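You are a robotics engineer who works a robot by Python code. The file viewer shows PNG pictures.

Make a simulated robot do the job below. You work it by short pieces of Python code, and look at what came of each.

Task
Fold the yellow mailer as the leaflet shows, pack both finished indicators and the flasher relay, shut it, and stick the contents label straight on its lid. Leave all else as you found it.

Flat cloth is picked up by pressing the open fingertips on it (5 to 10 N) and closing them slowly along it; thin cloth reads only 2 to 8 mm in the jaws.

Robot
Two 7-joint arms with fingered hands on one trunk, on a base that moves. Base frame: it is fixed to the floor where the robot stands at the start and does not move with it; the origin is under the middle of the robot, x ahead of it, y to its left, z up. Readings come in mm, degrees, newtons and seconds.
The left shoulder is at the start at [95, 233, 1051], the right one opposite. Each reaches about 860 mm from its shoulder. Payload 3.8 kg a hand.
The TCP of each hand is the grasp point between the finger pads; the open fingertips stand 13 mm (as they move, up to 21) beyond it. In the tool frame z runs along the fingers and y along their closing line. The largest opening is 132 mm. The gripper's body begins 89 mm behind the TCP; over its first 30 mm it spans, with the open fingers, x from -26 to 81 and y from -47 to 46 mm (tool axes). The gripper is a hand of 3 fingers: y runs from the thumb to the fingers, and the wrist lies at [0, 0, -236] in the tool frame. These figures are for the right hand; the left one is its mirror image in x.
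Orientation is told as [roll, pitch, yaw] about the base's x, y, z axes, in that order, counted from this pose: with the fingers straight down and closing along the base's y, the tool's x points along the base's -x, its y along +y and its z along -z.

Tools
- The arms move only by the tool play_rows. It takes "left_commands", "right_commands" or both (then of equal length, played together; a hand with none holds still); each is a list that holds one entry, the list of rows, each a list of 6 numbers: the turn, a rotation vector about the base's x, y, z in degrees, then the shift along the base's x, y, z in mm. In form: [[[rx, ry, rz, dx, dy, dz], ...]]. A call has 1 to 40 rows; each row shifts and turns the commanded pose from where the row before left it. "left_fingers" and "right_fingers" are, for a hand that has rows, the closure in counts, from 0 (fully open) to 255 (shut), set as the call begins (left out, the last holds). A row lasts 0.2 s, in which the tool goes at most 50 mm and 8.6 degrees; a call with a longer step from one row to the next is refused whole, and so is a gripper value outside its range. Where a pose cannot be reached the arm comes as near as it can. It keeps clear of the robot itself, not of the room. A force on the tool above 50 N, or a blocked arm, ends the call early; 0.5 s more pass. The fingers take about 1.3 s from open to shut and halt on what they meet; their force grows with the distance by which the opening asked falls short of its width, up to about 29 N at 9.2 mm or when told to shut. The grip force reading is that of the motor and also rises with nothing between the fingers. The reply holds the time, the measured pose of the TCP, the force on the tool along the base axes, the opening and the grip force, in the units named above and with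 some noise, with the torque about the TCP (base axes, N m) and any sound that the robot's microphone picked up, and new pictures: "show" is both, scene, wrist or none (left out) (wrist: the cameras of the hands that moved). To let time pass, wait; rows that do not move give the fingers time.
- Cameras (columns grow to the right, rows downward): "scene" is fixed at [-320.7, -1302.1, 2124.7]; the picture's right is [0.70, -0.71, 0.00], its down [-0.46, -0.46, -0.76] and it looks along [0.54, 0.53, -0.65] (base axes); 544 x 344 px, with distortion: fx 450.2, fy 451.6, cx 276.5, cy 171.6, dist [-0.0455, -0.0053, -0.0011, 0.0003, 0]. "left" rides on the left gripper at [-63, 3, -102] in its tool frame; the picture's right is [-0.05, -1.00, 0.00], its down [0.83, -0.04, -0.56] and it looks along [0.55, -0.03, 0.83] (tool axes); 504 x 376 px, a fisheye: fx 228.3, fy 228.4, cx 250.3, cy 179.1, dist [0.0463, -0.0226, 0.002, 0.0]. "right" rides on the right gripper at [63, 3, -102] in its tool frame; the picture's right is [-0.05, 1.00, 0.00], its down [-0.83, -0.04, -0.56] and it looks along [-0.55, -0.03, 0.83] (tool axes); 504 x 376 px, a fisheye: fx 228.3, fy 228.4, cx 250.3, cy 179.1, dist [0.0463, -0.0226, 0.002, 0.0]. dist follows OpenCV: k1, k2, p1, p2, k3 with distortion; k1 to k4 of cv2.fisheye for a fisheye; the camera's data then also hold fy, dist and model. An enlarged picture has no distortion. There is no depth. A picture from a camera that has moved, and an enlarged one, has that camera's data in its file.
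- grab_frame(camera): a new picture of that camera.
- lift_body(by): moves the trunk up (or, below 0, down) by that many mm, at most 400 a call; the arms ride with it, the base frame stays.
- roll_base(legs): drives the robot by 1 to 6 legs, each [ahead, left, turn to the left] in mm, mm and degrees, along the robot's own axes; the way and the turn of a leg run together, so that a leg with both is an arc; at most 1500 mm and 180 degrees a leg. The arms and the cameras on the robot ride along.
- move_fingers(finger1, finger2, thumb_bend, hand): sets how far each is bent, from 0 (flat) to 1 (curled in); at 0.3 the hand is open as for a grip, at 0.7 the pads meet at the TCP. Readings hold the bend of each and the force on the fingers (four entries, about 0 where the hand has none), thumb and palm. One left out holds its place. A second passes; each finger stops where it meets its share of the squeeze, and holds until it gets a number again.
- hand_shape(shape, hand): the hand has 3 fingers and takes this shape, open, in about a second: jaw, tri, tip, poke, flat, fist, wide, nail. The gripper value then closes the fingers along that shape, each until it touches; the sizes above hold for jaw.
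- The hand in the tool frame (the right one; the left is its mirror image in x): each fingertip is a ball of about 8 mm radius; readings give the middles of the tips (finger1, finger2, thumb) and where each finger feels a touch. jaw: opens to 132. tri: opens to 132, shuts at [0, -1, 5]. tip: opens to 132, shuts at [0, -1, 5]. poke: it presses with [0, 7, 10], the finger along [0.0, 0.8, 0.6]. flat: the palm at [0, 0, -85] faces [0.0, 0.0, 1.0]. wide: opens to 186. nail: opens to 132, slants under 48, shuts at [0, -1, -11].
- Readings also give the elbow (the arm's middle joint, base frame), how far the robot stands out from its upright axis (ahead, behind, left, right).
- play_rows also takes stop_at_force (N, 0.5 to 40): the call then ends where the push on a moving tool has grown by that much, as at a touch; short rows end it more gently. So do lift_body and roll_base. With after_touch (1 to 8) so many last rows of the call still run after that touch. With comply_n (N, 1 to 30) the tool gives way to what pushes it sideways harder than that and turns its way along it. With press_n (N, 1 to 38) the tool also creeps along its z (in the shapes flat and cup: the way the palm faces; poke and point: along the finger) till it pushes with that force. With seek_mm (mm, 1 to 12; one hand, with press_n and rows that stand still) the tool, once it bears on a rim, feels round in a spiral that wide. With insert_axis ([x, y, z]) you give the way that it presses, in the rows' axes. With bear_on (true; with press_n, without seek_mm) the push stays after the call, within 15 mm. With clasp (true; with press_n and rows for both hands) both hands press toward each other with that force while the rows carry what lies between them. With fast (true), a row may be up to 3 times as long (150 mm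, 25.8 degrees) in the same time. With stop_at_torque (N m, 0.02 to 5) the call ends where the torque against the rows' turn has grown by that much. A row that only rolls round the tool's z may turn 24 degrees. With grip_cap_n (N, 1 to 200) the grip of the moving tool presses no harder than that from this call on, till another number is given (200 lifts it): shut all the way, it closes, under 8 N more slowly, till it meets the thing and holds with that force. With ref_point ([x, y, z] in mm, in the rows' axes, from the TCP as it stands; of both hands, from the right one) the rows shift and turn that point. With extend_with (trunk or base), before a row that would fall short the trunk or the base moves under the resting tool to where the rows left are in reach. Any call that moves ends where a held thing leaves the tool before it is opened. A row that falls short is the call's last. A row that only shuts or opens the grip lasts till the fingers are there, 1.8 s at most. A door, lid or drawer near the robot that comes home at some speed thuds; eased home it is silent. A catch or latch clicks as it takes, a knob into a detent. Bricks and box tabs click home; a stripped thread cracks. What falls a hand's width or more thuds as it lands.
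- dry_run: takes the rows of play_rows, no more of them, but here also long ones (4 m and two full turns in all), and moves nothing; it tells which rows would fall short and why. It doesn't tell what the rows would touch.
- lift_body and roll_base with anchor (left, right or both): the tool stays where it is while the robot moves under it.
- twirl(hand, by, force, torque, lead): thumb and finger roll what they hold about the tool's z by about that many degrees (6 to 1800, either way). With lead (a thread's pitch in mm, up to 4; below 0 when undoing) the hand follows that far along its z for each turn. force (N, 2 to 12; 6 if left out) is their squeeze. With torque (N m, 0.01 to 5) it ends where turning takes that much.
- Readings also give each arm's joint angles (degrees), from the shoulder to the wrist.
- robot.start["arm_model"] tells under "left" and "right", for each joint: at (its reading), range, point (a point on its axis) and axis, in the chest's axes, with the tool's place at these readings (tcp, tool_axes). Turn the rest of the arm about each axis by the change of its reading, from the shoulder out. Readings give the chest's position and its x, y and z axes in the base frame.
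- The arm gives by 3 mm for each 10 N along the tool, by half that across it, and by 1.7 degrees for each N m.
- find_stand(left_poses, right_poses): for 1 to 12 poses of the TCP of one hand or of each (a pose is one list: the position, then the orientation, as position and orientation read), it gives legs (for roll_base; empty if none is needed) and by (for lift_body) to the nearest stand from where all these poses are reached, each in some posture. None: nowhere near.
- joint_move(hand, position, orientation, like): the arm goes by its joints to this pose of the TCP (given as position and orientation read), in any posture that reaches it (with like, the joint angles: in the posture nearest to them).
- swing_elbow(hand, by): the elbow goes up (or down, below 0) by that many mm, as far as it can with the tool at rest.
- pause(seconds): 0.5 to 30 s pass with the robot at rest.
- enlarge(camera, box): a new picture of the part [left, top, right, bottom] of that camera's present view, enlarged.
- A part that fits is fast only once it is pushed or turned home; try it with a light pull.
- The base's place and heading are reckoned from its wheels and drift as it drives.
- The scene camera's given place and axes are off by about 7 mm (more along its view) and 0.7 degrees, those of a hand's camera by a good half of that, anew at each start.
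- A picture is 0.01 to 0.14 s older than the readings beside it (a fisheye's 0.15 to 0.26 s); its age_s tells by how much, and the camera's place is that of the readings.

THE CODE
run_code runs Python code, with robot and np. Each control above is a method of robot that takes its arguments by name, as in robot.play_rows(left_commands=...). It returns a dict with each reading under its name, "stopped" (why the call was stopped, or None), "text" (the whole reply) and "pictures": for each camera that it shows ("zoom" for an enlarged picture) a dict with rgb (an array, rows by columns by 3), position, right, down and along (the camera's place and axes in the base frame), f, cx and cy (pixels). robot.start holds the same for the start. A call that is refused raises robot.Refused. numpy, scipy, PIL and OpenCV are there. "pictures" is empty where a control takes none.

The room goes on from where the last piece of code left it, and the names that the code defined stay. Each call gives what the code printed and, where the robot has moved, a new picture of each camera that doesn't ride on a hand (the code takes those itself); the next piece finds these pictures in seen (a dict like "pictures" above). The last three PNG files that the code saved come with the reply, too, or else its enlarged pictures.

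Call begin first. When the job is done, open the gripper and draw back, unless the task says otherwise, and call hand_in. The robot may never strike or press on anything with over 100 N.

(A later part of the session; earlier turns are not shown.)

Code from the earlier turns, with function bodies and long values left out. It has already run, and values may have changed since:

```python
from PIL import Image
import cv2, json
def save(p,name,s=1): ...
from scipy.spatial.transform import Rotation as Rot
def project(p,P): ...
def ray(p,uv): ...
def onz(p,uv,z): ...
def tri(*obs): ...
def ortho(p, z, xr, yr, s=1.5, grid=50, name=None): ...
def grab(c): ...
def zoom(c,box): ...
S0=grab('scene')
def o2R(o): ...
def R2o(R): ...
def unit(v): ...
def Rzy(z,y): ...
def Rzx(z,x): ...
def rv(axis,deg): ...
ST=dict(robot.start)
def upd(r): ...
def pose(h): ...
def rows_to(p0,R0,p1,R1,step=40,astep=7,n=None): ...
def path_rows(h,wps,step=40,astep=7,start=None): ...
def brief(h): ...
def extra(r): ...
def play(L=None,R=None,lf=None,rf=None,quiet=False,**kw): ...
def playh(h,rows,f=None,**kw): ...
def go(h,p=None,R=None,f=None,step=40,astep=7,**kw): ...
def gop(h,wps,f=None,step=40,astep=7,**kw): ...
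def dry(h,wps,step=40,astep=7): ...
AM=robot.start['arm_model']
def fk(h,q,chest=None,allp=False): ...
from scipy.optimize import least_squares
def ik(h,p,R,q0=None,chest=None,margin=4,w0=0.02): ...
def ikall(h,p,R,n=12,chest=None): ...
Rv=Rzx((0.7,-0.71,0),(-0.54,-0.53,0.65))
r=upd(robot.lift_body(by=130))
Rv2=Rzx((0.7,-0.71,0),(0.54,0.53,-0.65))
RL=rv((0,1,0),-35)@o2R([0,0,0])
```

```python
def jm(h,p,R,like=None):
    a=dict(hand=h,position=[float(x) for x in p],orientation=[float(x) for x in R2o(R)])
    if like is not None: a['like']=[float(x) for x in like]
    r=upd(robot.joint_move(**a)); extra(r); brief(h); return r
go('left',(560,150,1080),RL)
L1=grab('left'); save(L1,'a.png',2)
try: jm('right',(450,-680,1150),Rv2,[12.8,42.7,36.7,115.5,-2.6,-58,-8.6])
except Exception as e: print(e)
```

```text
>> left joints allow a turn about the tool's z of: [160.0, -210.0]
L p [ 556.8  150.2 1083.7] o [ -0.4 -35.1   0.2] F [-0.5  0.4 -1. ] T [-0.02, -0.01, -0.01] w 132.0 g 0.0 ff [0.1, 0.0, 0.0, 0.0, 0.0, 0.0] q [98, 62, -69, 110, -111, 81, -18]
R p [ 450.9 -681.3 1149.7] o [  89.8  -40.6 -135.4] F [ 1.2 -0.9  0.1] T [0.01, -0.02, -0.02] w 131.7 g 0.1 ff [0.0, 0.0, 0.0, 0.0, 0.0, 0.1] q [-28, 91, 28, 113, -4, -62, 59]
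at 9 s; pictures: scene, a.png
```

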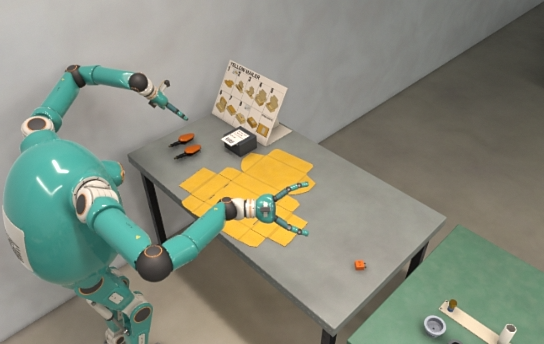

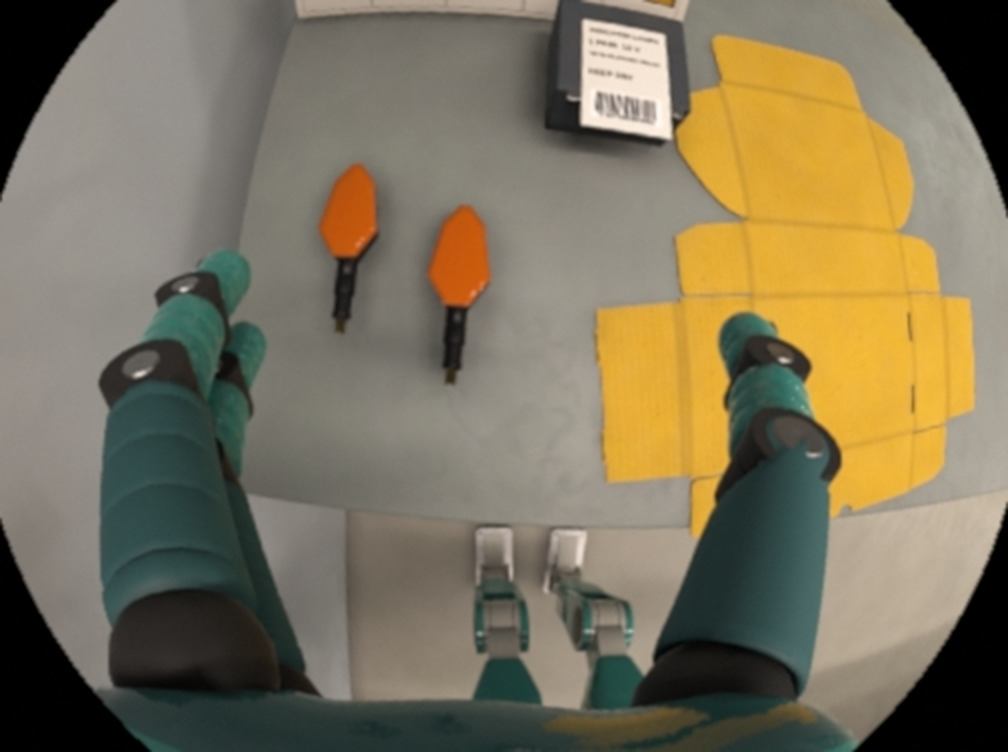

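```python
def planeview(p,O,U,V,ur,vr,s=2,grid=20):
    us=np.arange(ur[0],ur[1],1/s); vs=np.arange(vr[1],vr[0],-1/s)
    A,B=np.meshgrid(us,vs); P=np.asarray(O)+A[...,None]*np.asarray(U)+B[...,None]*np.asarray(V)
    uv=project(p,P).astype(np.float32); im=np.ascontiguousarray(cv2.remap(p['rgb'],uv[...,0],uv[...,1],cv2.INTER_CUBIC))
    if grid:
        ov=im.copy()
        for u in np.arange(np.ceil(ur[0]/grid)*grid,ur[1],grid):
            c=int(round((u-ur[0])*s)); cv2.line(ov,(c,0),(c,im.shape[0]),(0,0,255),1)
            for m in(im,ov): cv2.putText(m,str(int(u)),(c+1,10),0,0.33,(255,0,0),1)
        for v in np.arange(np.ceil(vr[0]/grid)*grid,vr[1],grid):
            c=int(round((vr[1]-v)*s)); cv2.line(ov,(0,c),(im.shape[1],c),(0,0,255),1)
            for m in(im,ov): cv2.putText(m,str(int(v)),(1,c-1),0,0.33,(255,0,0),1)
        im=cv2.addWeighted(im,0.8,ov,0.2,0)
    return im
def zat(P,half=45,c='scene',asp=0.635):
    u,v=project(S0,P); return zoom(c,[u-half,v-half*asp,u+half,v+half*asp])
def handview(h='right',label=''):
    p,R=pose(h); z=zat(p+R[:,2]*-60,62)
    im=planeview(z,p,R[:,2],R[:,1],(-170,60),(-110,130),s=1.7)
    cv2.putText(im,label,(40,30),0,0.6,(255,255,255),2)
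    print(label,ST[h+'_fingertips'],ST[h+'_grip_width'],ST[h+'_bend'])
    return im
def tile(ims,nc,name):
    hh=max(i.shape[0] for i in ims); ww=max(i.shape[1] for i in ims); nr=(len(ims)+nc-1)//nc
    o=np.zeros((hh*nr,ww*nc,3),np.uint8)
    for k,i in enumerate(ims): o[k//nc*hh:k//nc*hh+i.shape[0],k%nc*ww:k%nc*ww+i.shape[1]]=i
    Image.fromarray(o).save(name)
def shape(h,s): r=upd(robot.hand_shape(shape=s,hand=h)); extra(r); return r
def grip(h,f,n=1,**kw): return playh(h,[[0.]*6]*n,f,**kw)
ims=[handview(label='jaw0')]
grip('right',128,quiet=True); ims.append(handview(label='jaw128'))
grip('right',255,quiet=True); ims.append(handview(label='jaw255'))
shape('right','nail'); ims.append(handview(label='nail0'))
grip('right',190,quiet=True); ims.append(handview(label='nail190'))
grip('right',255,quiet=True); ims.append(handview(label='nail255'))
tile(ims,3,'a.png'); ims=[]
for s_ in ['poke','flat','fist','wide','tip']:
    shape('right',s_); ims.append(handview(label=s_))
grip('right',255,quiet=True); ims.append(handview(label='tip255'))
tile(ims,3,'b.png'); brief('right')
```

```text
jaw0 [[11.9, 73.5, 5.6], [-11.8, 73.8, 5.5], [-1.0, -74.8, 3.7]] 131.7 [0.3, 0.3, 0.3]
jaw128 [[12.1, 39.4, 5.6], [-12.3, 39.2, 5.4], [0.7, -41.8, 3.7]] 65.1 [0.51, 0.51, 0.5]
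jaw255 [[12.3, 2.8, 4.0], [-12.2, 3.4, 4.1], [-0.4, -1.5, 2.1]] 0.1 [0.72, 0.72, 0.7]
nail0 [[12.3, 67.4, 7.7], [-11.8, 66.8, 7.9], [-0.1, -68.1, 6.7]] 131.5 [0.34, 0.34, 0.32]
nail190 [[12.0, 23.8, -10.7], [-11.4, 23.6, -10.7], [-0.7, -26.6, -11.7]] 33.6 [0.65, 0.65, 0.47]
nail255 [[11.7, 3.9, -11.3], [-12.8, 4.4, -11.4], [-0.4, -8.1, -11.9]] 0.0 [0.76, 0.76, 0.87]
poke [[12.0, 14.7, -18.3], [-12.4, 15.0, -17.6], [0.3, 27.0, -12.5]] 0.0 [0.73, 0.73, 1.0]
flat [[11.7, 10.7, 12.8], [-12.7, 10.6, 12.9], [-0.1, 19.6, 3.2]] 126.1 [0.65, 0.65, 0.19]
fist [[11.9, -35.4, -75.1], [-12.4, -35.6, -75.3], [0.2, 8.8, -4.2]] 0.1 [1.0, 1.0, 0.92]
wide [[12.2, -53.8, -54.5], [-11.8, -54.4, -53.8], [-0.1, -56.3, 9.8]] 61.3 [1.0, 1.0, 0.26]
tip [[12.3, -58.8, -52.2], [-11.7, -59.6, -51.8], [-0.1, -57.8, 10.1]] 58.1 [1.0, 1.0, 0.3]
tip255 [[11.7, -49.7, -50.6], [-11.3, -50.3, -50.6], [0.0, -23.8, 8.8]] 48.7 [1.0, 1.0, 0.37]
R p [ 451.2 -681.2 1150. ] o [  89.8  -40.7 -135.3] F [ 0.4  0.5 -0.3] T [0.02, 0.02, 0.01] w 48.7 g 0.2 ff [0.0, 0.1, 0.1, 0.0, 0.0, 0.0] q [-28, 91, 28, 113, -4, -62, 59]
at 30 s; pictures: scene, a.png, b.png
```

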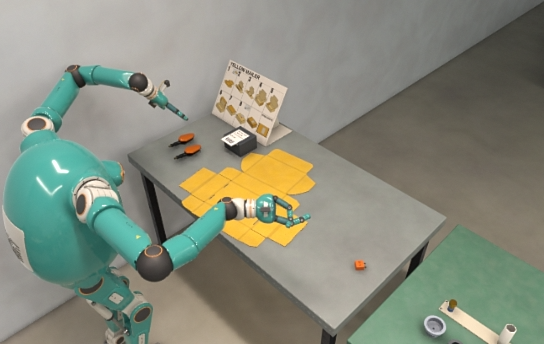

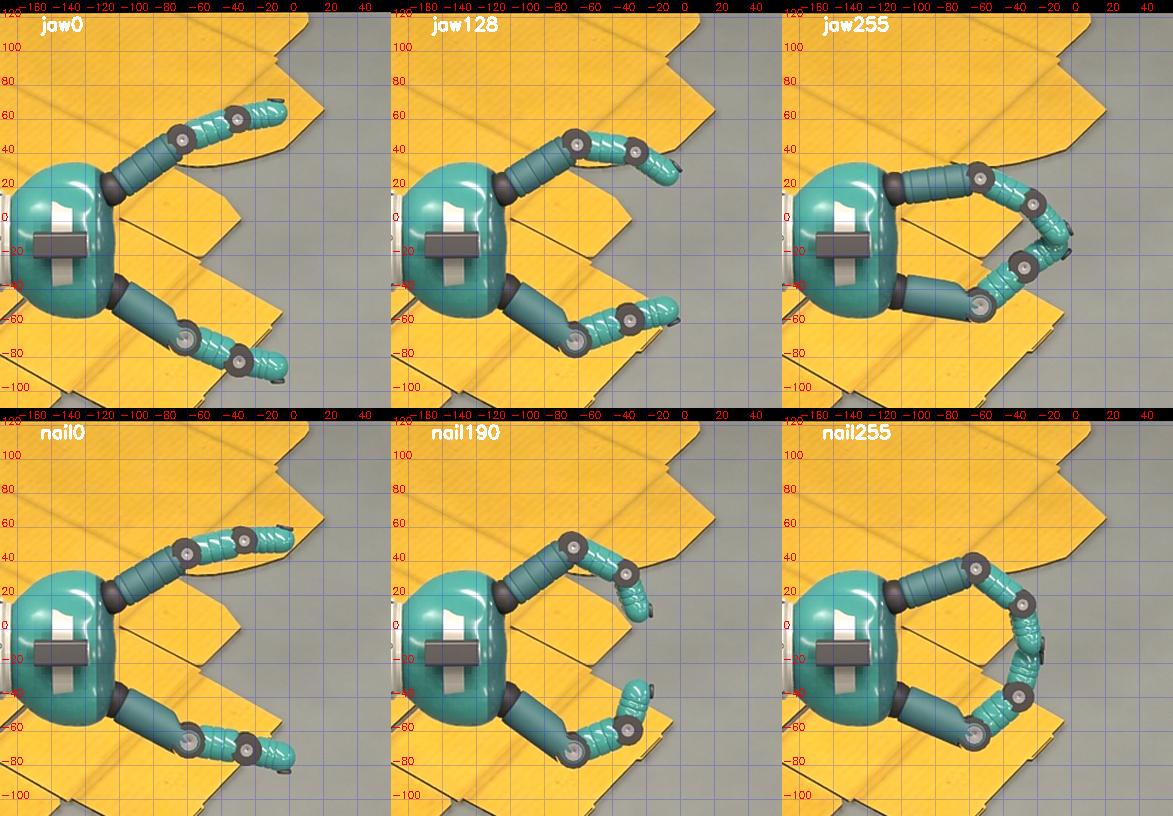

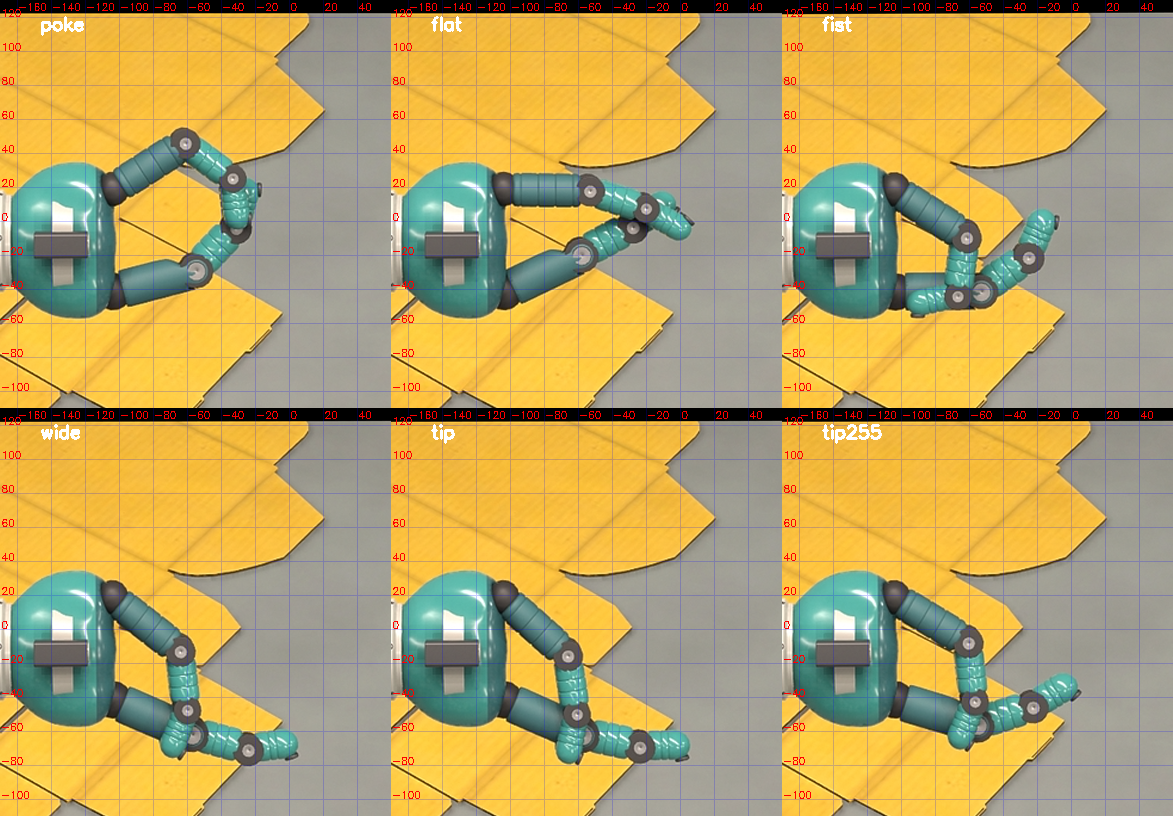

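```python
ims=[]
shape('right','jaw'); ims.append(handview(label='jaw'))
grip('right',0,n=5); ims.append(handview(label='jaw0'))
tile(ims,3,'a.png')
```

```text
jaw [[12.7, -48.4, -33.3], [-12.2, -46.8, -34.0], [-0.6, -35.6, 13.2]] 58.0 [0.99, 1.0, 0.31]
   >> left_mean force: [-0.12, -0.34, 0.08] | right_mean force: [0.08, 0.17, -0.14] | right joints allow a turn about the tool's z of: [360.0, -240.0]
R p [ 451.2 -681.2 1150. ] o [  89.8  -40.7 -135.3] F [-0.3  0.1  0.1] T [-0.01, -0.02, 0.0] w 58.0 g 0.1 ff [0.1, 0.0, 0.0, 0.1, 0.0, 0.2] q [-28, 91, 28, 113, -4, -62, 59]
jaw0 [[12.0, -45.9, -30.4], [-11.9, -46.0, -32.1], [-0.1, -31.8, 14.2]] 58.0 [0.98, 0.98, 0.31]
at 35 s; pictures: scene, a.png
```

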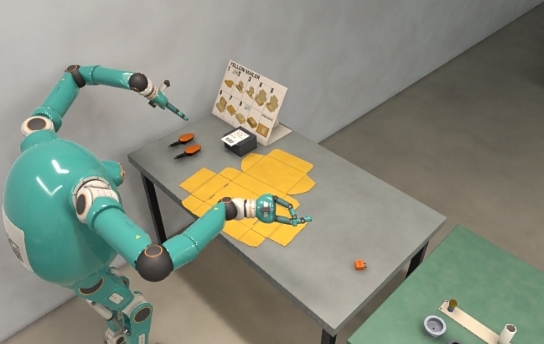

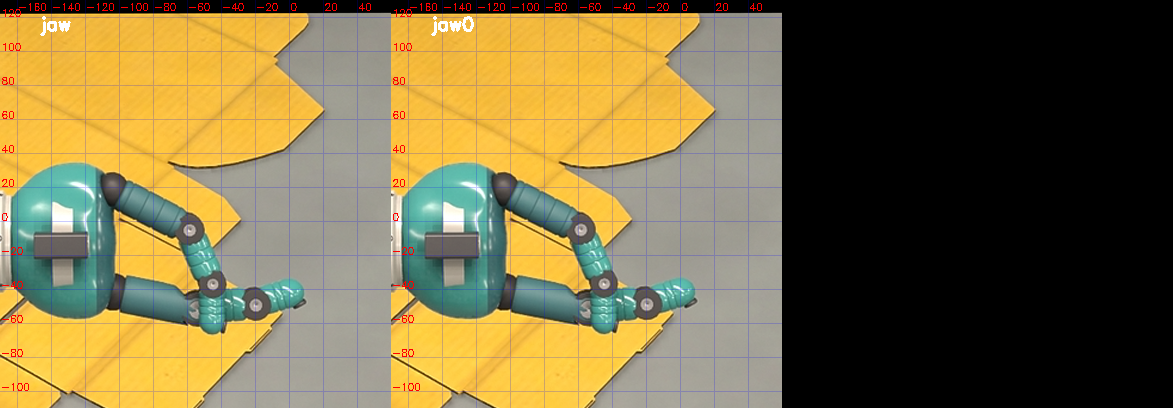

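```python
def mf(h,f1=None,f2=None,th=None):
    a=dict(hand=h)
    if f1 is not None:a['finger1']=f1
    if f2 is not None:a['finger2']=f2
    if th is not None:a['thumb_bend']=th
    r=upd(robot.move_fingers(**a)); extra(r); print(ST[h+'_fingertips'],ST[h+'_bend']); return r
mf('right',0,0,0)
for i in range(3):
    upd(robot.pause(seconds=2)); print(ST['right_fingertips'],ST['right_bend'])
tile([handview(label='x')],1,'a.png')
```

```text
>> left_mean force: [0.11, -0.09, 0.11] | right_mean force: [0.25, -0.14, 0.03]
[[12.1, -47.3, -34.2], [-12.0, -46.7, -34.1], [0.4, -35.0, 13.3]] [1.0, 1.0, 0.31]
[[11.7, -51.5, -34.8], [-12.4, -50.6, -35.2], [0.2, -39.5, 13.8]] [1.0, 1.0, 0.31]
[[11.9, -53.6, -35.8], [-12.0, -54.1, -35.8], [0.4, -43.4, 13.1]] [1.0, 1.0, 0.32]
[[11.9, -53.6, -35.8], [-12.0, -54.1, -35.8], [-0.3, -42.2, 11.7]] [1.0, 1.0, 0.32]
x [[11.9, -53.6, -35.8], [-12.0, -54.1, -35.8], [-0.3, -42.2, 11.7]] 36.4 [1.0, 1.0, 0.32]
at 44 s; pictures: scene, a.png
```

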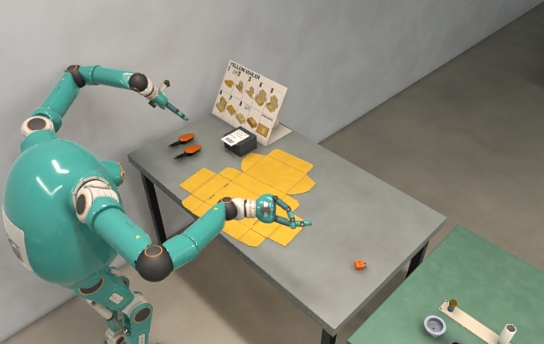

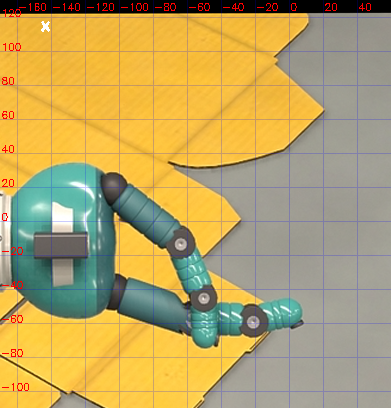

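```python
ims=[]
shape('right','fist'); upd(robot.pause(seconds=2)); ims.append(handview(label='fist'))
mf('right',None,None,0); upd(robot.pause(seconds=2)); ims.append(handview(label='th0'))
tile(ims,3,'a.png')
```

```text
fist [[12.9, -34.8, -74.9], [-12.2, -34.8, -77.1], [-0.1, 9.9, -6.6]] 0.0 [1.0, 1.0, 0.93]
   >> left_mean force: [0.08, 0.08, -0.27] | right_mean force: [0.19, -0.41, 0.1]
[[11.8, -34.9, -83.6], [-11.4, -35.2, -84.5], [0.1, -40.0, 12.1]] [1.0, 1.0, 0.28]
th0 [[12.6, -35.9, -89.0], [-12.3, -36.5, -90.3], [-0.1, -93.5, -8.0]] 86.0 [1.0, 1.0, 0.03]
at 51 s; pictures: scene, a.png
```

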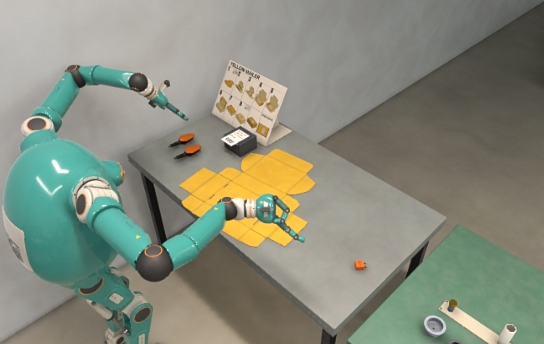

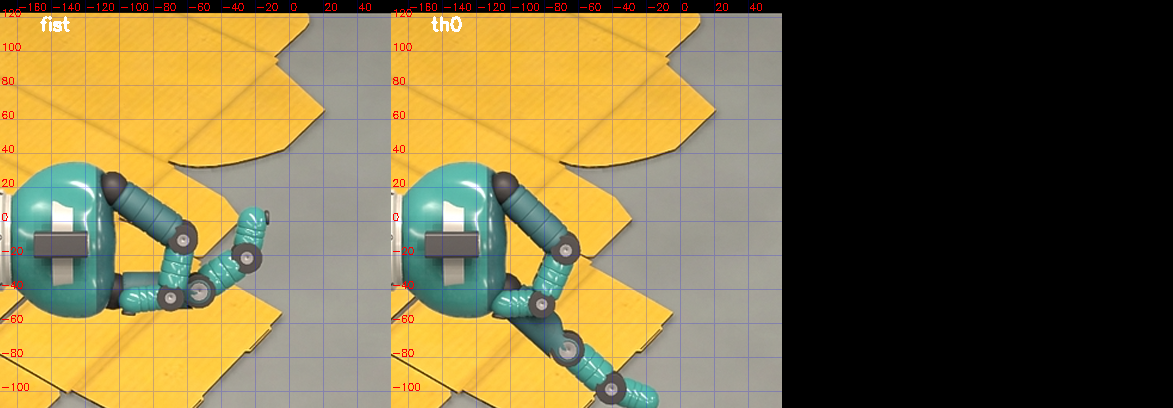

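```python
ims=[]
mf('right',0.3,0.3,None); upd(robot.pause(seconds=2)); ims.append(handview(label='f.3'))
tile(ims,3,'a.png')
```

```text
>> left_mean force: [0.03, 0.1, -0.17] | right_mean force: [-0.02, 0.26, 0.0]
[[11.4, -40.6, -83.7], [-12.0, -41.7, -83.9], [-0.4, -90.8, -4.9]] [1.0, 1.0, 0.09]
f.3 [[11.6, -42.3, -83.2], [-11.1, -42.6, -82.6], [-0.4, -90.8, -4.9]] 78.5 [1.0, 1.0, 0.09]
at 54 s; pictures: scene, a.png
```

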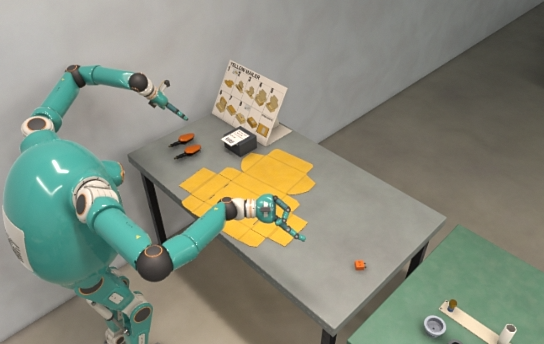

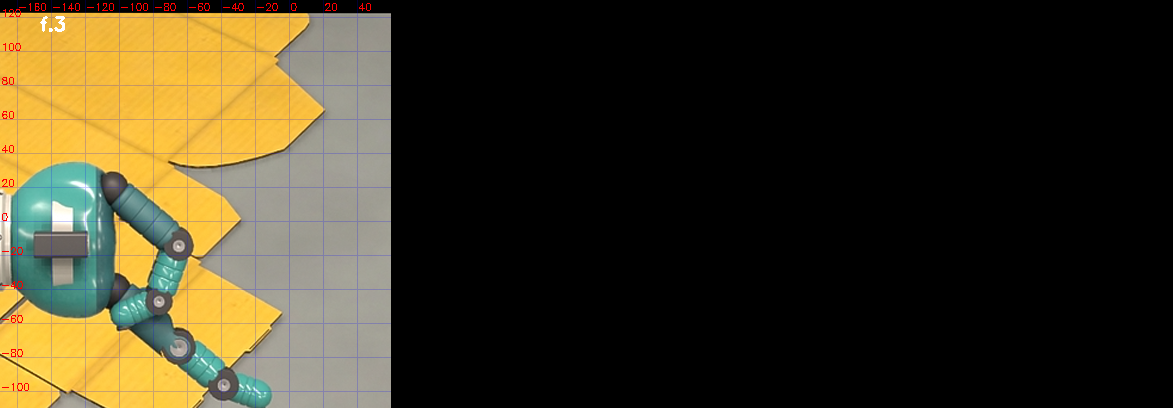

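```python
ims=[]
for i in range(3):
    mf('right',0.55,0.55,0); upd(robot.pause(seconds=2)); print(ST['right_fingertips'],ST['right_bend'],ST['right_finger forces'])
ims.append(handview(label='f.55'))
tile(ims,3,'a.png')
```

```text
>> left_mean force: [-0.05, -0.17, -0.19] | right_mean force: [0.02, 0.0, -0.24]
[[11.6, -42.3, -83.2], [-11.1, -42.6, -82.6], [-0.4, -90.8, -4.9]] [1.0, 1.0, 0.09]
[[11.6, -42.3, -83.2], [-11.1, -42.6, -82.6], [-0.4, -90.8, -4.9]] [1.0, 1.0, 0.09] [0.0, 0.0, 0.1, 0.0, 0.1, 0.0]
   >> left_mean force: [0.1, 0.13, -0.16] | right_mean force: [0.18, 0.02, 0.06]
[[11.6, -42.3, -83.2], [-11.1, -42.6, -82.6], [-0.4, -90.8, -4.9]] [1.0, 1.0, 0.09]
[[11.6, -42.3, -83.2], [-11.1, -42.6, -82.6], [-0.4, -90.8, -4.9]] [1.0, 1.0, 0.09] [0.0, 0.0, 0.0, 0.1, 0.0, 0.1]
   >> left_mean force: [-0.03, -0.17, 0.25] | right_mean force: [-0.05, -0.21, -0.02]
[[11.6, -42.3, -83.2], [-11.1, -42.6, -82.6], [-0.4, -90.8, -4.9]] [1.0, 1.0, 0.09]
[[11.6, -42.3, -83.2], [-11.1, -42.6, -82.6], [-0.4, -90.8, -4.9]] [1.0, 1.0, 0.09] [0.0, 0.0, 0.0, 0.1, 0.0, 0.0]
f.55 [[11.6, -42.3, -83.2], [-11.1, -42.6, -82.6], [-0.4, -90.8, -4.9]] 78.1 [1.0, 1.0, 0.09]
at 62 s; pictures: scene, a.png
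```

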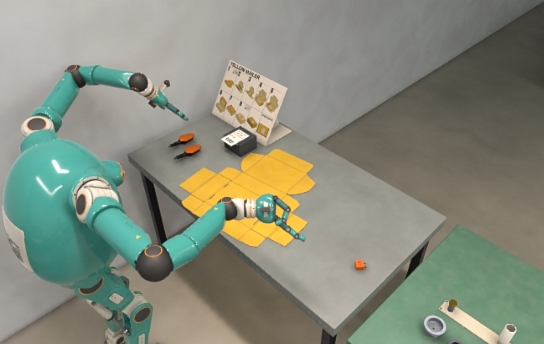

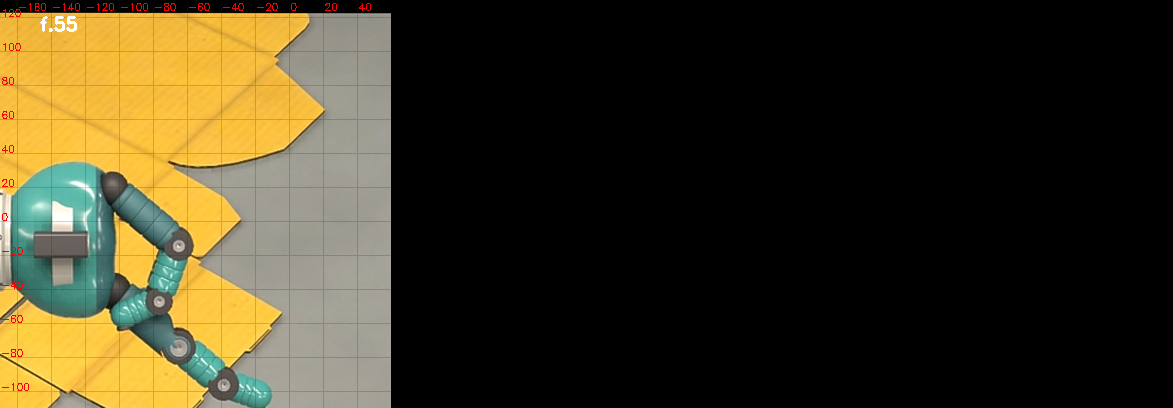

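```python
p,R=pose('right')
save(zat(p+R@np.array([0,-35,-70]),22),'a.png',1.5)
save(grab('right'),'b.png',2)
mf('left',None,None,0); upd(robot.pause(seconds=1)); print(ST['left_fingertips'])
for b in (0,0.15,0.3,0.5,0.6,0.7,0.8,0.87):
    mf('left',b,b,None)
print(ST['left_fingertips'],ST['left_bend'])
```

```text
>> left_mean force: [0.01, -0.12, -0.17] | right_mean force: [-0.28, -0.04, 0.19]
[[-12.2, 74.0, 5.1], [12.0, 74.3, 5.1], [-0.6, -95.8, -8.7]] [0.3, 0.3, 0.17]
[[-12.2, 74.0, 5.1], [12.0, 74.3, 5.1], [-0.6, -95.8, -8.7]]
   >> left_mean force: [-0.13, 0.05, 0.22] | right_mean force: [0.0, -0.16, 0.05]
[[-11.9, 102.7, -13.3], [11.6, 103.6, -12.7], [-0.6, -95.8, -8.7]] [0.01, 0.01, 0.03]
   >> left_mean force: [-0.08, 0.12, -0.25] | right_mean force: [-0.3, -0.01, -0.17]
[[-11.4, 90.0, -2.9], [11.4, 89.4, -3.0], [-0.6, -95.8, -8.7]] [0.14, 0.14, 0.03]
   >> left_mean force: [0.08, 0.14, 0.03] | right_mean force: [0.0, 0.03, -0.12]
[[-12.0, 75.7, 4.9], [12.4, 75.1, 4.8], [-0.6, -95.8, -8.7]] [0.29, 0.29, 0.03]
   >> left_mean force: [-0.06, -0.09, -0.14] | right_mean force: [-0.02, -0.12, 0.0]
[[-12.6, 47.2, 7.3], [12.6, 47.2, 6.0], [-0.6, -95.8, -8.7]] [0.46, 0.46, 0.28]
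   >> left_mean force: [0.03, 0.04, 0.05] | right_mean force: [0.16, 0.04, 0.16]
[[-11.7, 24.5, 5.0], [11.9, 25.2, 4.9], [-0.4, -99.9, -11.7]] [0.6, 0.6, 0.3]
   >> left_mean force: [-0.14, 0.11, -0.21] | right_mean force: [0.03, -0.19, 0.21]
[[-11.6, 9.0, 5.9], [12.2, 8.9, 5.0], [-0.4, -99.8, -11.5]] [0.69, 0.69, 0.19]
   >> left_mean force: [-0.13, 0.01, -0.15] | right_mean force: [-0.22, -0.22, -0.06]
[[-11.5, -6.9, -7.8], [12.5, -8.3, -7.8], [-0.1, -97.8, -10.3]] [0.8, 0.8, 0.24]
   >> left_mean force: [0.07, 0.0, 0.06] | right_mean force: [-0.05, 0.04, -0.06]
[[-12.5, -16.4, -20.5], [12.0, -15.7, -19.5], [-0.3, -95.9, -10.2]] [0.87, 0.87, 0.0]
[[-12.5, -16.4, -20.5], [12.0, -15.7, -19.5], [-0.3, -95.9, -10.2]] [0.87, 0.87, 0.0]
at 73 s; pictures: scene, a.png, b.png
```

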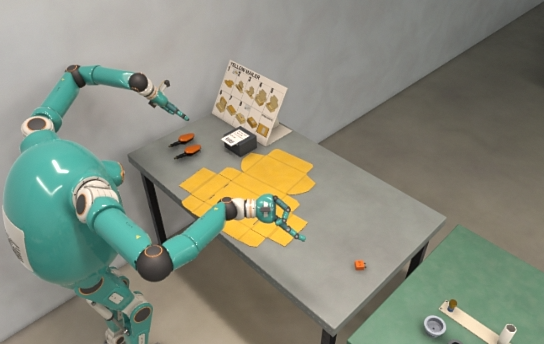

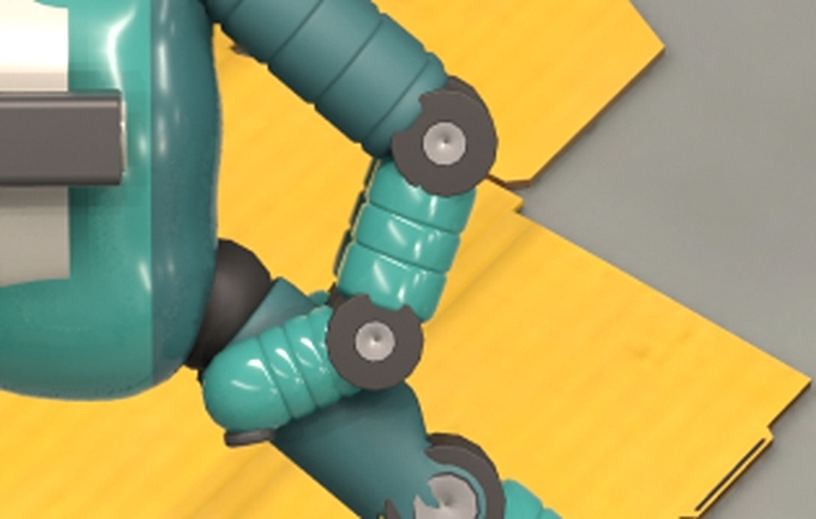

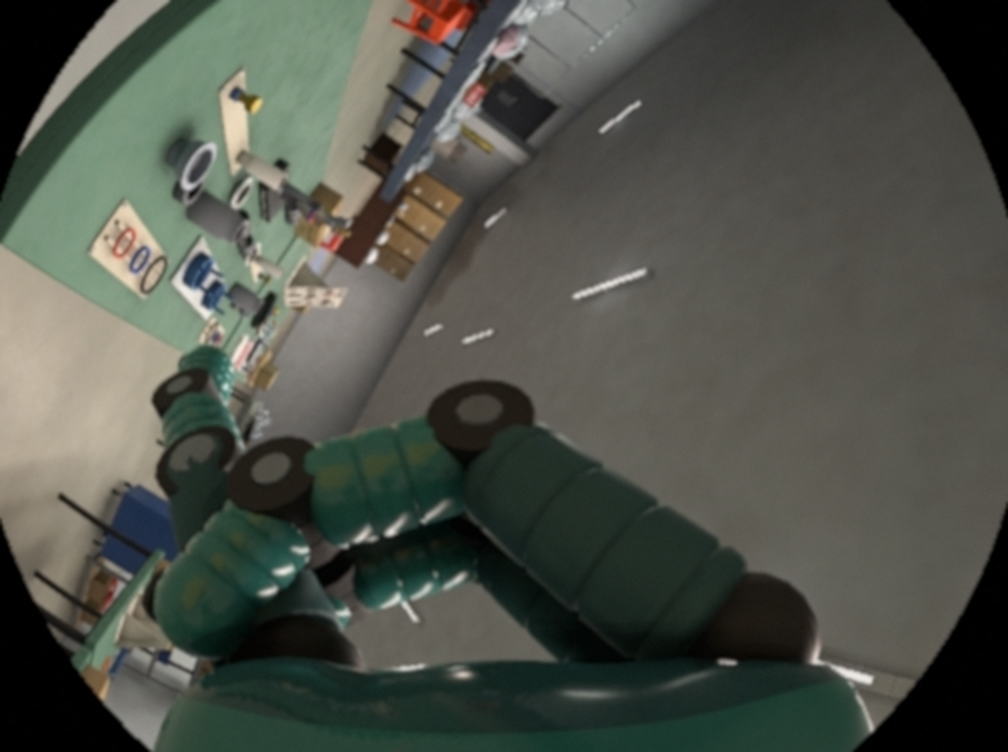

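```python
def mf(h,f1=None,f2=None,th=None,pr=True):
    a=dict(hand=h)
    if f1 is not None:a['finger1']=f1
    if f2 is not None:a['finger2']=f2
    if th is not None:a['thumb_bend']=th
    r=upd(robot.move_fingers(**a))
    if pr: print((f1,f2,th),ST[h+'_fingertips'],ST[h+'_bend'],ST[h+'_gripper_force'])
    return r
mf('left',0.3,0.3,None); mf('left',0.3,0.3,None); shape('left','jaw'); print(ST['left_fingertips'])
mf('right',1,1,0)
for t in (0.3,0,0.5,0,0.7,0.0,0):
    mf('right',1,1,t)
tile([handview(label='x')],1,'a.png')
```

```text
(0.3, 0.3, None) [[-12.5, 38.2, 5.5], [12.2, 38.3, 6.4], [1.3, -95.6, -9.4]] [0.52, 0.52, 0.32] 0.1
(0.3, 0.3, None) [[-12.0, 72.2, 5.5], [11.4, 72.6, 4.4], [1.3, -95.6, -9.4]] [0.31, 0.31, 0.0] 0.0
[[-12.3, 73.5, 5.2], [12.0, 73.7, 4.8], [-0.3, -75.3, 4.5]]
(1, 1, 0) [[11.6, -41.5, -84.8], [-12.6, -40.7, -84.2], [0.1, -90.1, -4.9]] [1.0, 1.0, 0.11] 0.1
(1, 1, 0.3) [[12.2, -37.5, -80.9], [-11.8, -37.3, -80.7], [-0.1, -70.3, 6.7]] [1.0, 1.0, 0.17] 0.2
(1, 1, 0) [[11.5, -40.2, -84.0], [-12.0, -39.0, -84.0], [-0.6, -87.5, -2.0]] [1.0, 1.0, 0.16] 0.0
(1, 1, 0.5) [[12.2, -37.9, -80.6], [-12.0, -38.3, -81.4], [0.2, -68.4, 7.2]] [1.0, 1.0, 0.17] 0.1
(1, 1, 0) [[12.2, -39.6, -83.7], [-12.3, -39.9, -83.5], [-0.2, -87.1, -2.2]] [1.0, 1.0, 0.16] 0.0
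(1, 1, 0.7) [[12.4, -34.2, -77.5], [-11.5, -34.4, -79.3], [-0.2, -33.9, 13.7]] [1.0, 1.0, 0.23] 0.1
(1, 1, 0.0) [[12.0, -39.2, -83.1], [-12.6, -38.6, -83.5], [-0.1, -77.3, 3.4]] [1.0, 1.0, 0.16] 0.0
(1, 1, 0) [[12.3, -38.6, -84.3], [-11.5, -39.4, -84.4], [0.1, -86.9, -3.4]] [1.0, 1.0, 0.16] 0.1
x [[12.3, -38.6, -84.3], [-11.5, -39.4, -84.4], [0.1, -86.9, -3.4]] 80.4 [1.0, 1.0, 0.16]
at 85 s; pictures: scene, a.png
```

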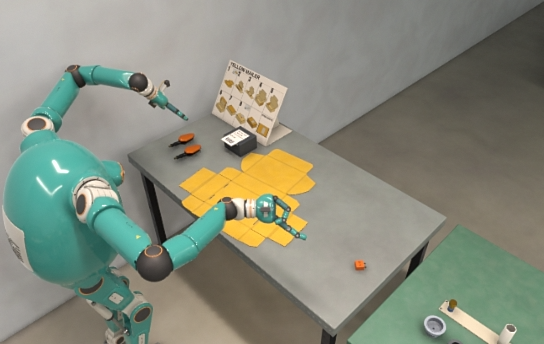

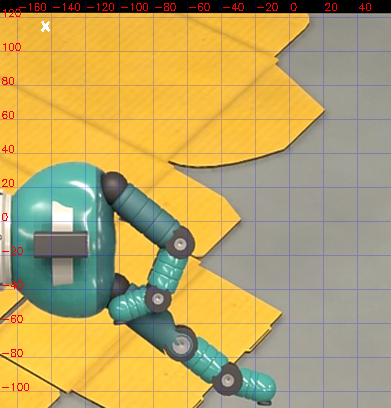

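```python
def ft(h='right',l=''): print(l,ST[h+'_fingertips'],ST[h+'_bend'],ST[h+'_gripper_force'],ST[h+'_grip_width'])
ims=[]
shape('right','fist'); ft(l='fist')
grip('right',255,n=8,quiet=True); ims.append(handview(label='fist255'))
grip('right',0,n=8,quiet=True); ims.append(handview(label='fist0'))
shape('right','poke'); ft(l='poke'); upd(robot.pause(seconds=2)); ims.append(handview(label='poke'))
shape('right','flat'); ft(l='flat'); upd(robot.pause(seconds=2)); ims.append(handview(label='flat'))
shape('right','nail'); ft(l='nail'); grip('right',200,n=8,quiet=True); ims.append(handview(label='nail200'))
grip('right',255,n=8,quiet=True); ims.append(handview(label='nail255'))
tile(ims,3,'a.png')
```

```text
fist [[11.7, -34.4, -87.6], [-11.9, -35.0, -87.9], [-0.1, -12.6, 0.9]] [1.0, 1.0, 0.36] 0.1 0.0
fist255 [[11.7, -34.4, -87.6], [-11.9, -35.0, -87.9], [0.1, -11.0, -0.1]] 0.0 [1.0, 1.0, 0.37]
fist0 [[11.7, -34.4, -87.6], [-11.9, -35.0, -87.9], [0.1, -11.0, -0.1]] 0.0 [1.0, 1.0, 0.37]
poke [[11.8, -28.0, -72.5], [-11.8, -27.8, -72.7], [0.3, 22.9, -4.8]] [1.0, 1.0, 0.33] 0.0 0.0
poke [[11.8, -28.0, -72.5], [-12.0, -26.9, -73.6], [0.3, 24.1, -5.4]] 0.0 [1.0, 1.0, 0.32]
flat [[11.5, -29.4, -3.5], [-11.2, -31.0, -4.3], [0.2, 25.3, -0.1]] [0.84, 0.85, 0.23] 0.0 126.0
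flat [[12.6, -24.0, -0.1], [-12.0, -22.5, 2.0], [0.2, 25.3, -0.1]] 126.0 [0.81, 0.8, 0.16]
nail [[11.7, -17.4, 1.1], [-12.5, -17.6, 1.1], [-0.2, 27.1, -3.5]] [0.79, 0.79, 0.32] 0.0 117.1
nail200 [[12.4, 22.1, -10.6], [-12.3, -16.4, -25.6], [0.0, 8.2, -22.9]] 0.2 [0.66, 0.89, 0.99]
nail255 [[12.3, 11.3, -8.7], [-11.5, -17.4, -22.7], [0.3, 8.6, -19.1]] 0.2 [0.73, 0.88, 0.91]
at 115 s; pictures: scene, a.png
```

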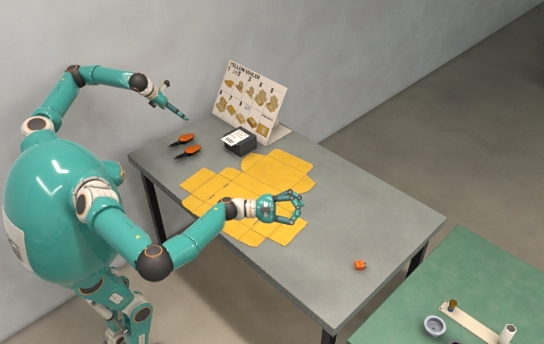

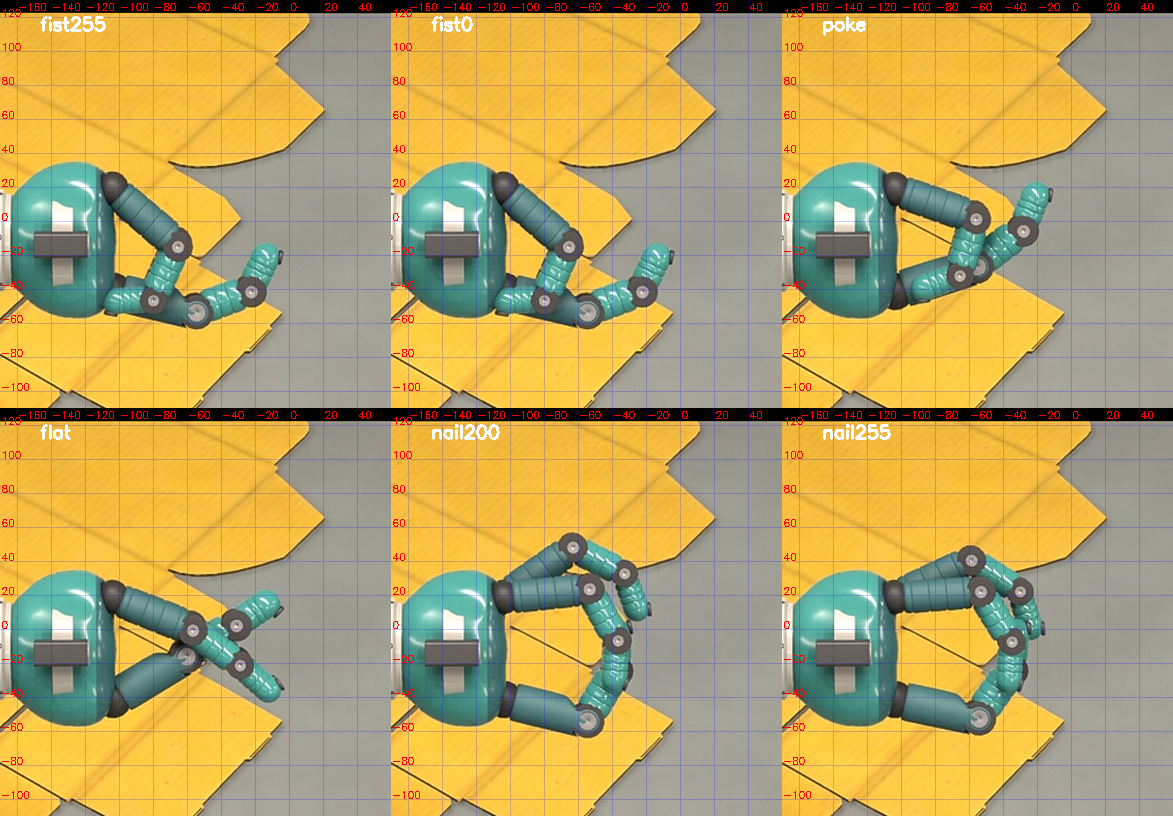

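```python
ims=[]
for f in (190,170,190):
    grip('right',f,n=10,quiet=True); ims.append(handview(label='nail%d'%f))
    if ST['right_fingertips'][1][1]>15 and ST['right_fingertips'][2][1]<-15: break
tile(ims,3,'a.png')
```

```text
nail190 [[12.7, 24.0, -11.1], [-12.2, -16.9, -24.4], [1.0, 4.8, -24.3]] 0.3 [0.65, 0.88, 1.0]
nail170 [[11.7, 30.1, -11.0], [-11.8, 30.7, -11.3], [0.3, -32.5, -10.9]] 46.6 [0.6, 0.61, 0.42]
at 128 s; pictures: scene, a.png
```

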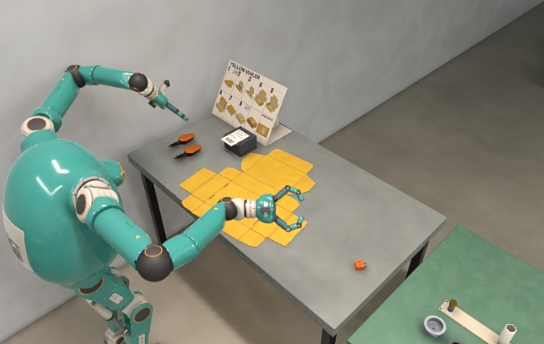

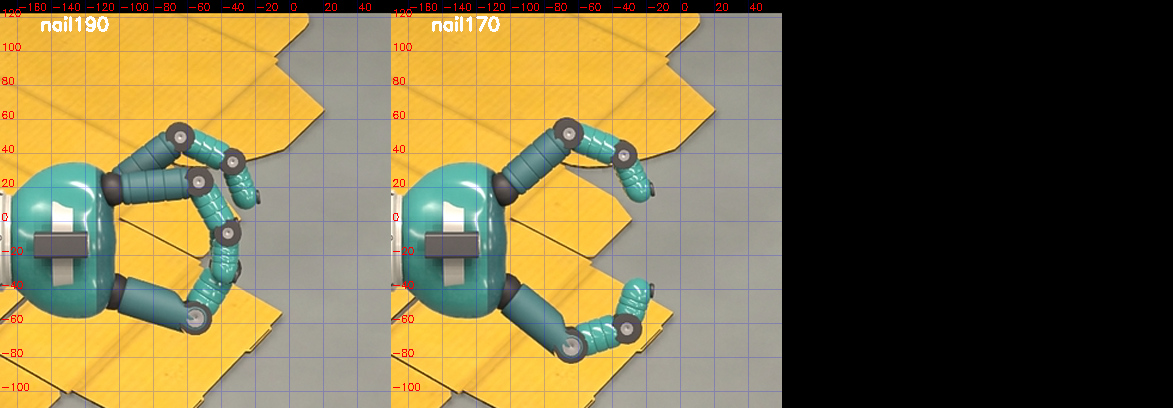

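```python
p,R=pose('right')
save(zat(p+R@np.array([0,0,-15]),16),'b.png',1.5)
def shape(h,s):
    if ST[h+'_shape'] in('jaw','tip','tri','nail','wide') and ST[h+'_grip_width']<60: grip(h,100,quiet=True)
    r=upd(robot.hand_shape(shape=s,hand=h)); return r
ims=[]
grip('right',215,quiet=True); ims.append(handview(label='nail215'))
grip('right',0,quiet=True)
shape('right','flat'); upd(robot.pause(seconds=1)); ims.append(handview(label='flat'))
shape('right','wide'); upd(robot.pause(seconds=1)); ims.append(handview(label='wide'))
shape('right','jaw'); grip('right',200,quiet=True); ims.append(handview(label='jaw200'))
grip('right',235,quiet=True); ims.append(handview(label='jaw235'))
grip('right',0,quiet=True); ims.append(handview(label='jaw0'))
tile(ims,3,'a.png')
```

```text
nail215 [[12.8, 16.4, -10.9], [-12.1, 18.7, -10.7], [-0.1, -19.0, -11.8]] 20.6 [0.7, 0.7, 0.53]
flat [[12.1, 23.8, 17.0], [-12.3, 23.5, 15.6], [-0.5, 20.4, 1.6]] 0.0 [0.55, 0.56, 0.16]
wide [[12.0, 99.5, -8.2], [-11.8, 102.3, -13.3], [0.0, -101.3, -14.7]] 185.5 [0.03, 0.02, 0.0]
jaw200 [[12.4, 22.3, 5.0], [-12.1, 22.4, 5.5], [0.5, -24.8, 4.4]] 29.0 [0.62, 0.62, 0.61]
jaw235 [[11.6, 9.9, 3.9], [-12.3, 12.2, 4.2], [0.2, -9.6, 2.7]] 10.9 [0.7, 0.68, 0.68]
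jaw0 [[11.6, 74.3, 5.2], [-12.3, 73.8, 5.3], [-0.1, -76.2, 4.0]] 131.1 [0.3, 0.3, 0.3]
at 141 s; pictures: scene, b.png, a.png
```

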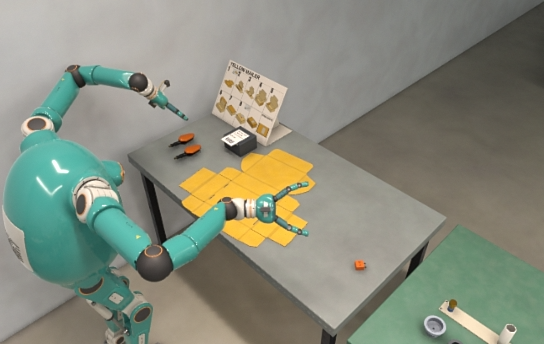

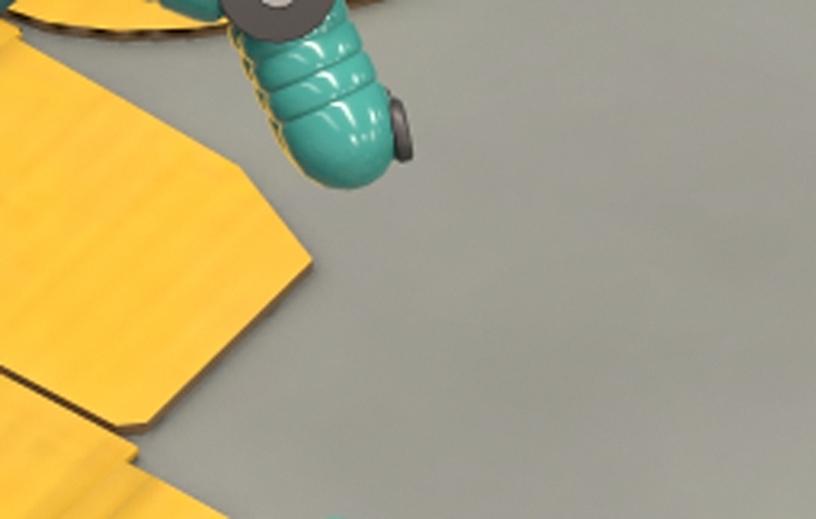

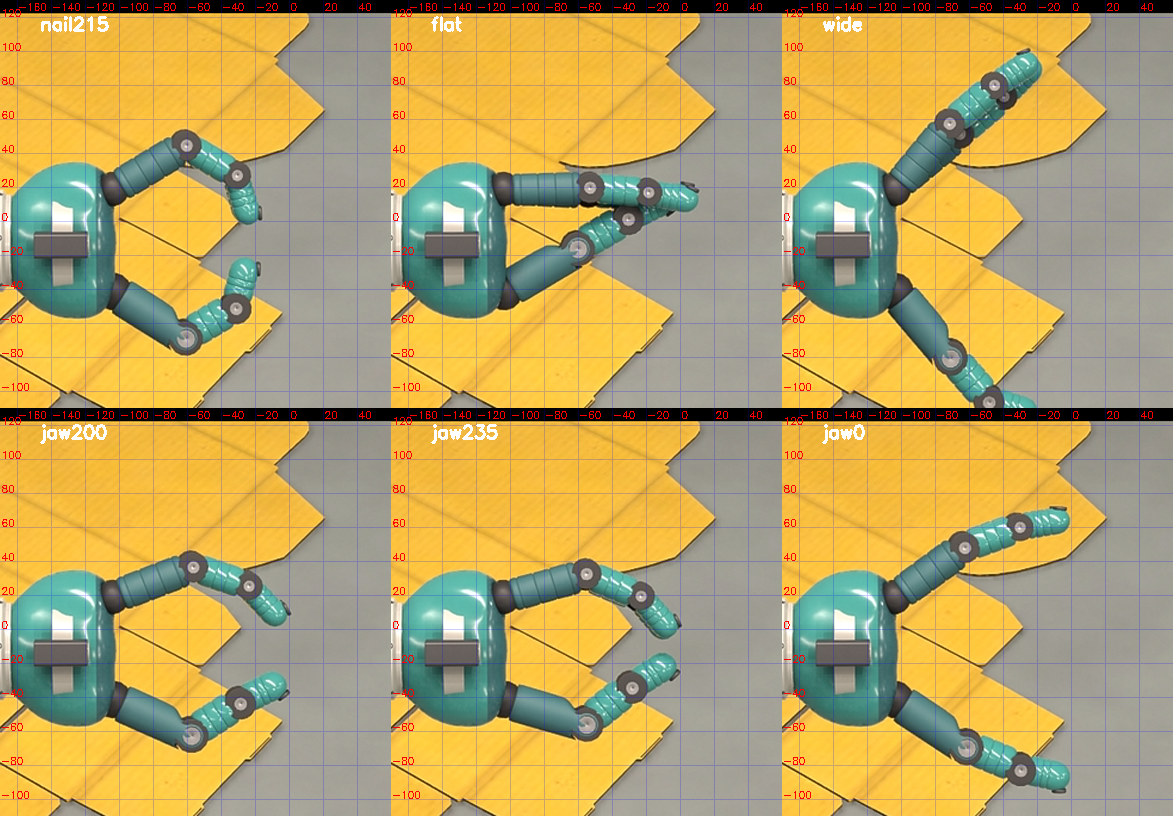

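```python
RLd=rv((0,1,0),-30)@o2R([0,0,0]); RRd=rv((0,1,0),-30)@o2R([0,0,180])
print('L'); 
for q in ikall('left',(480,200,1050),RLd,10): print(q)
print('R')
for q in ikall('right',(480,-200,1050),RRd,10): print(q)
```

```text
L
[  63.2   52.8  -25.9  124.8   58.9 -111.   152.1]
[ 75.   66.3 -44.2 125.4  68.1 -95.3 160.2]
[  63.2   52.8  -25.9  124.8   58.9 -111.   152.1]
[-54.6 143.   73.2 117.3 -97.1  60.9 -15.6]
[  68.4   60.3  -34.6  125.1 -115.8  102.9  -23.3]
R
[  63.    52.9  -25.7  124.8   58.9 -111.   151.9]
[ 75.2  66.8 -44.6 125.4  68.3 -94.8 160.2]
[  63.    52.9  -25.7  124.8   58.9 -111.   151.9]
[-53.6 143.   72.  117.3 -96.7  60.2 -15.7]
[  68.    60.1  -34.   125.  -116.   103.2  -23.6]
at 141 s; pictures: none, as the robot has not moved
```

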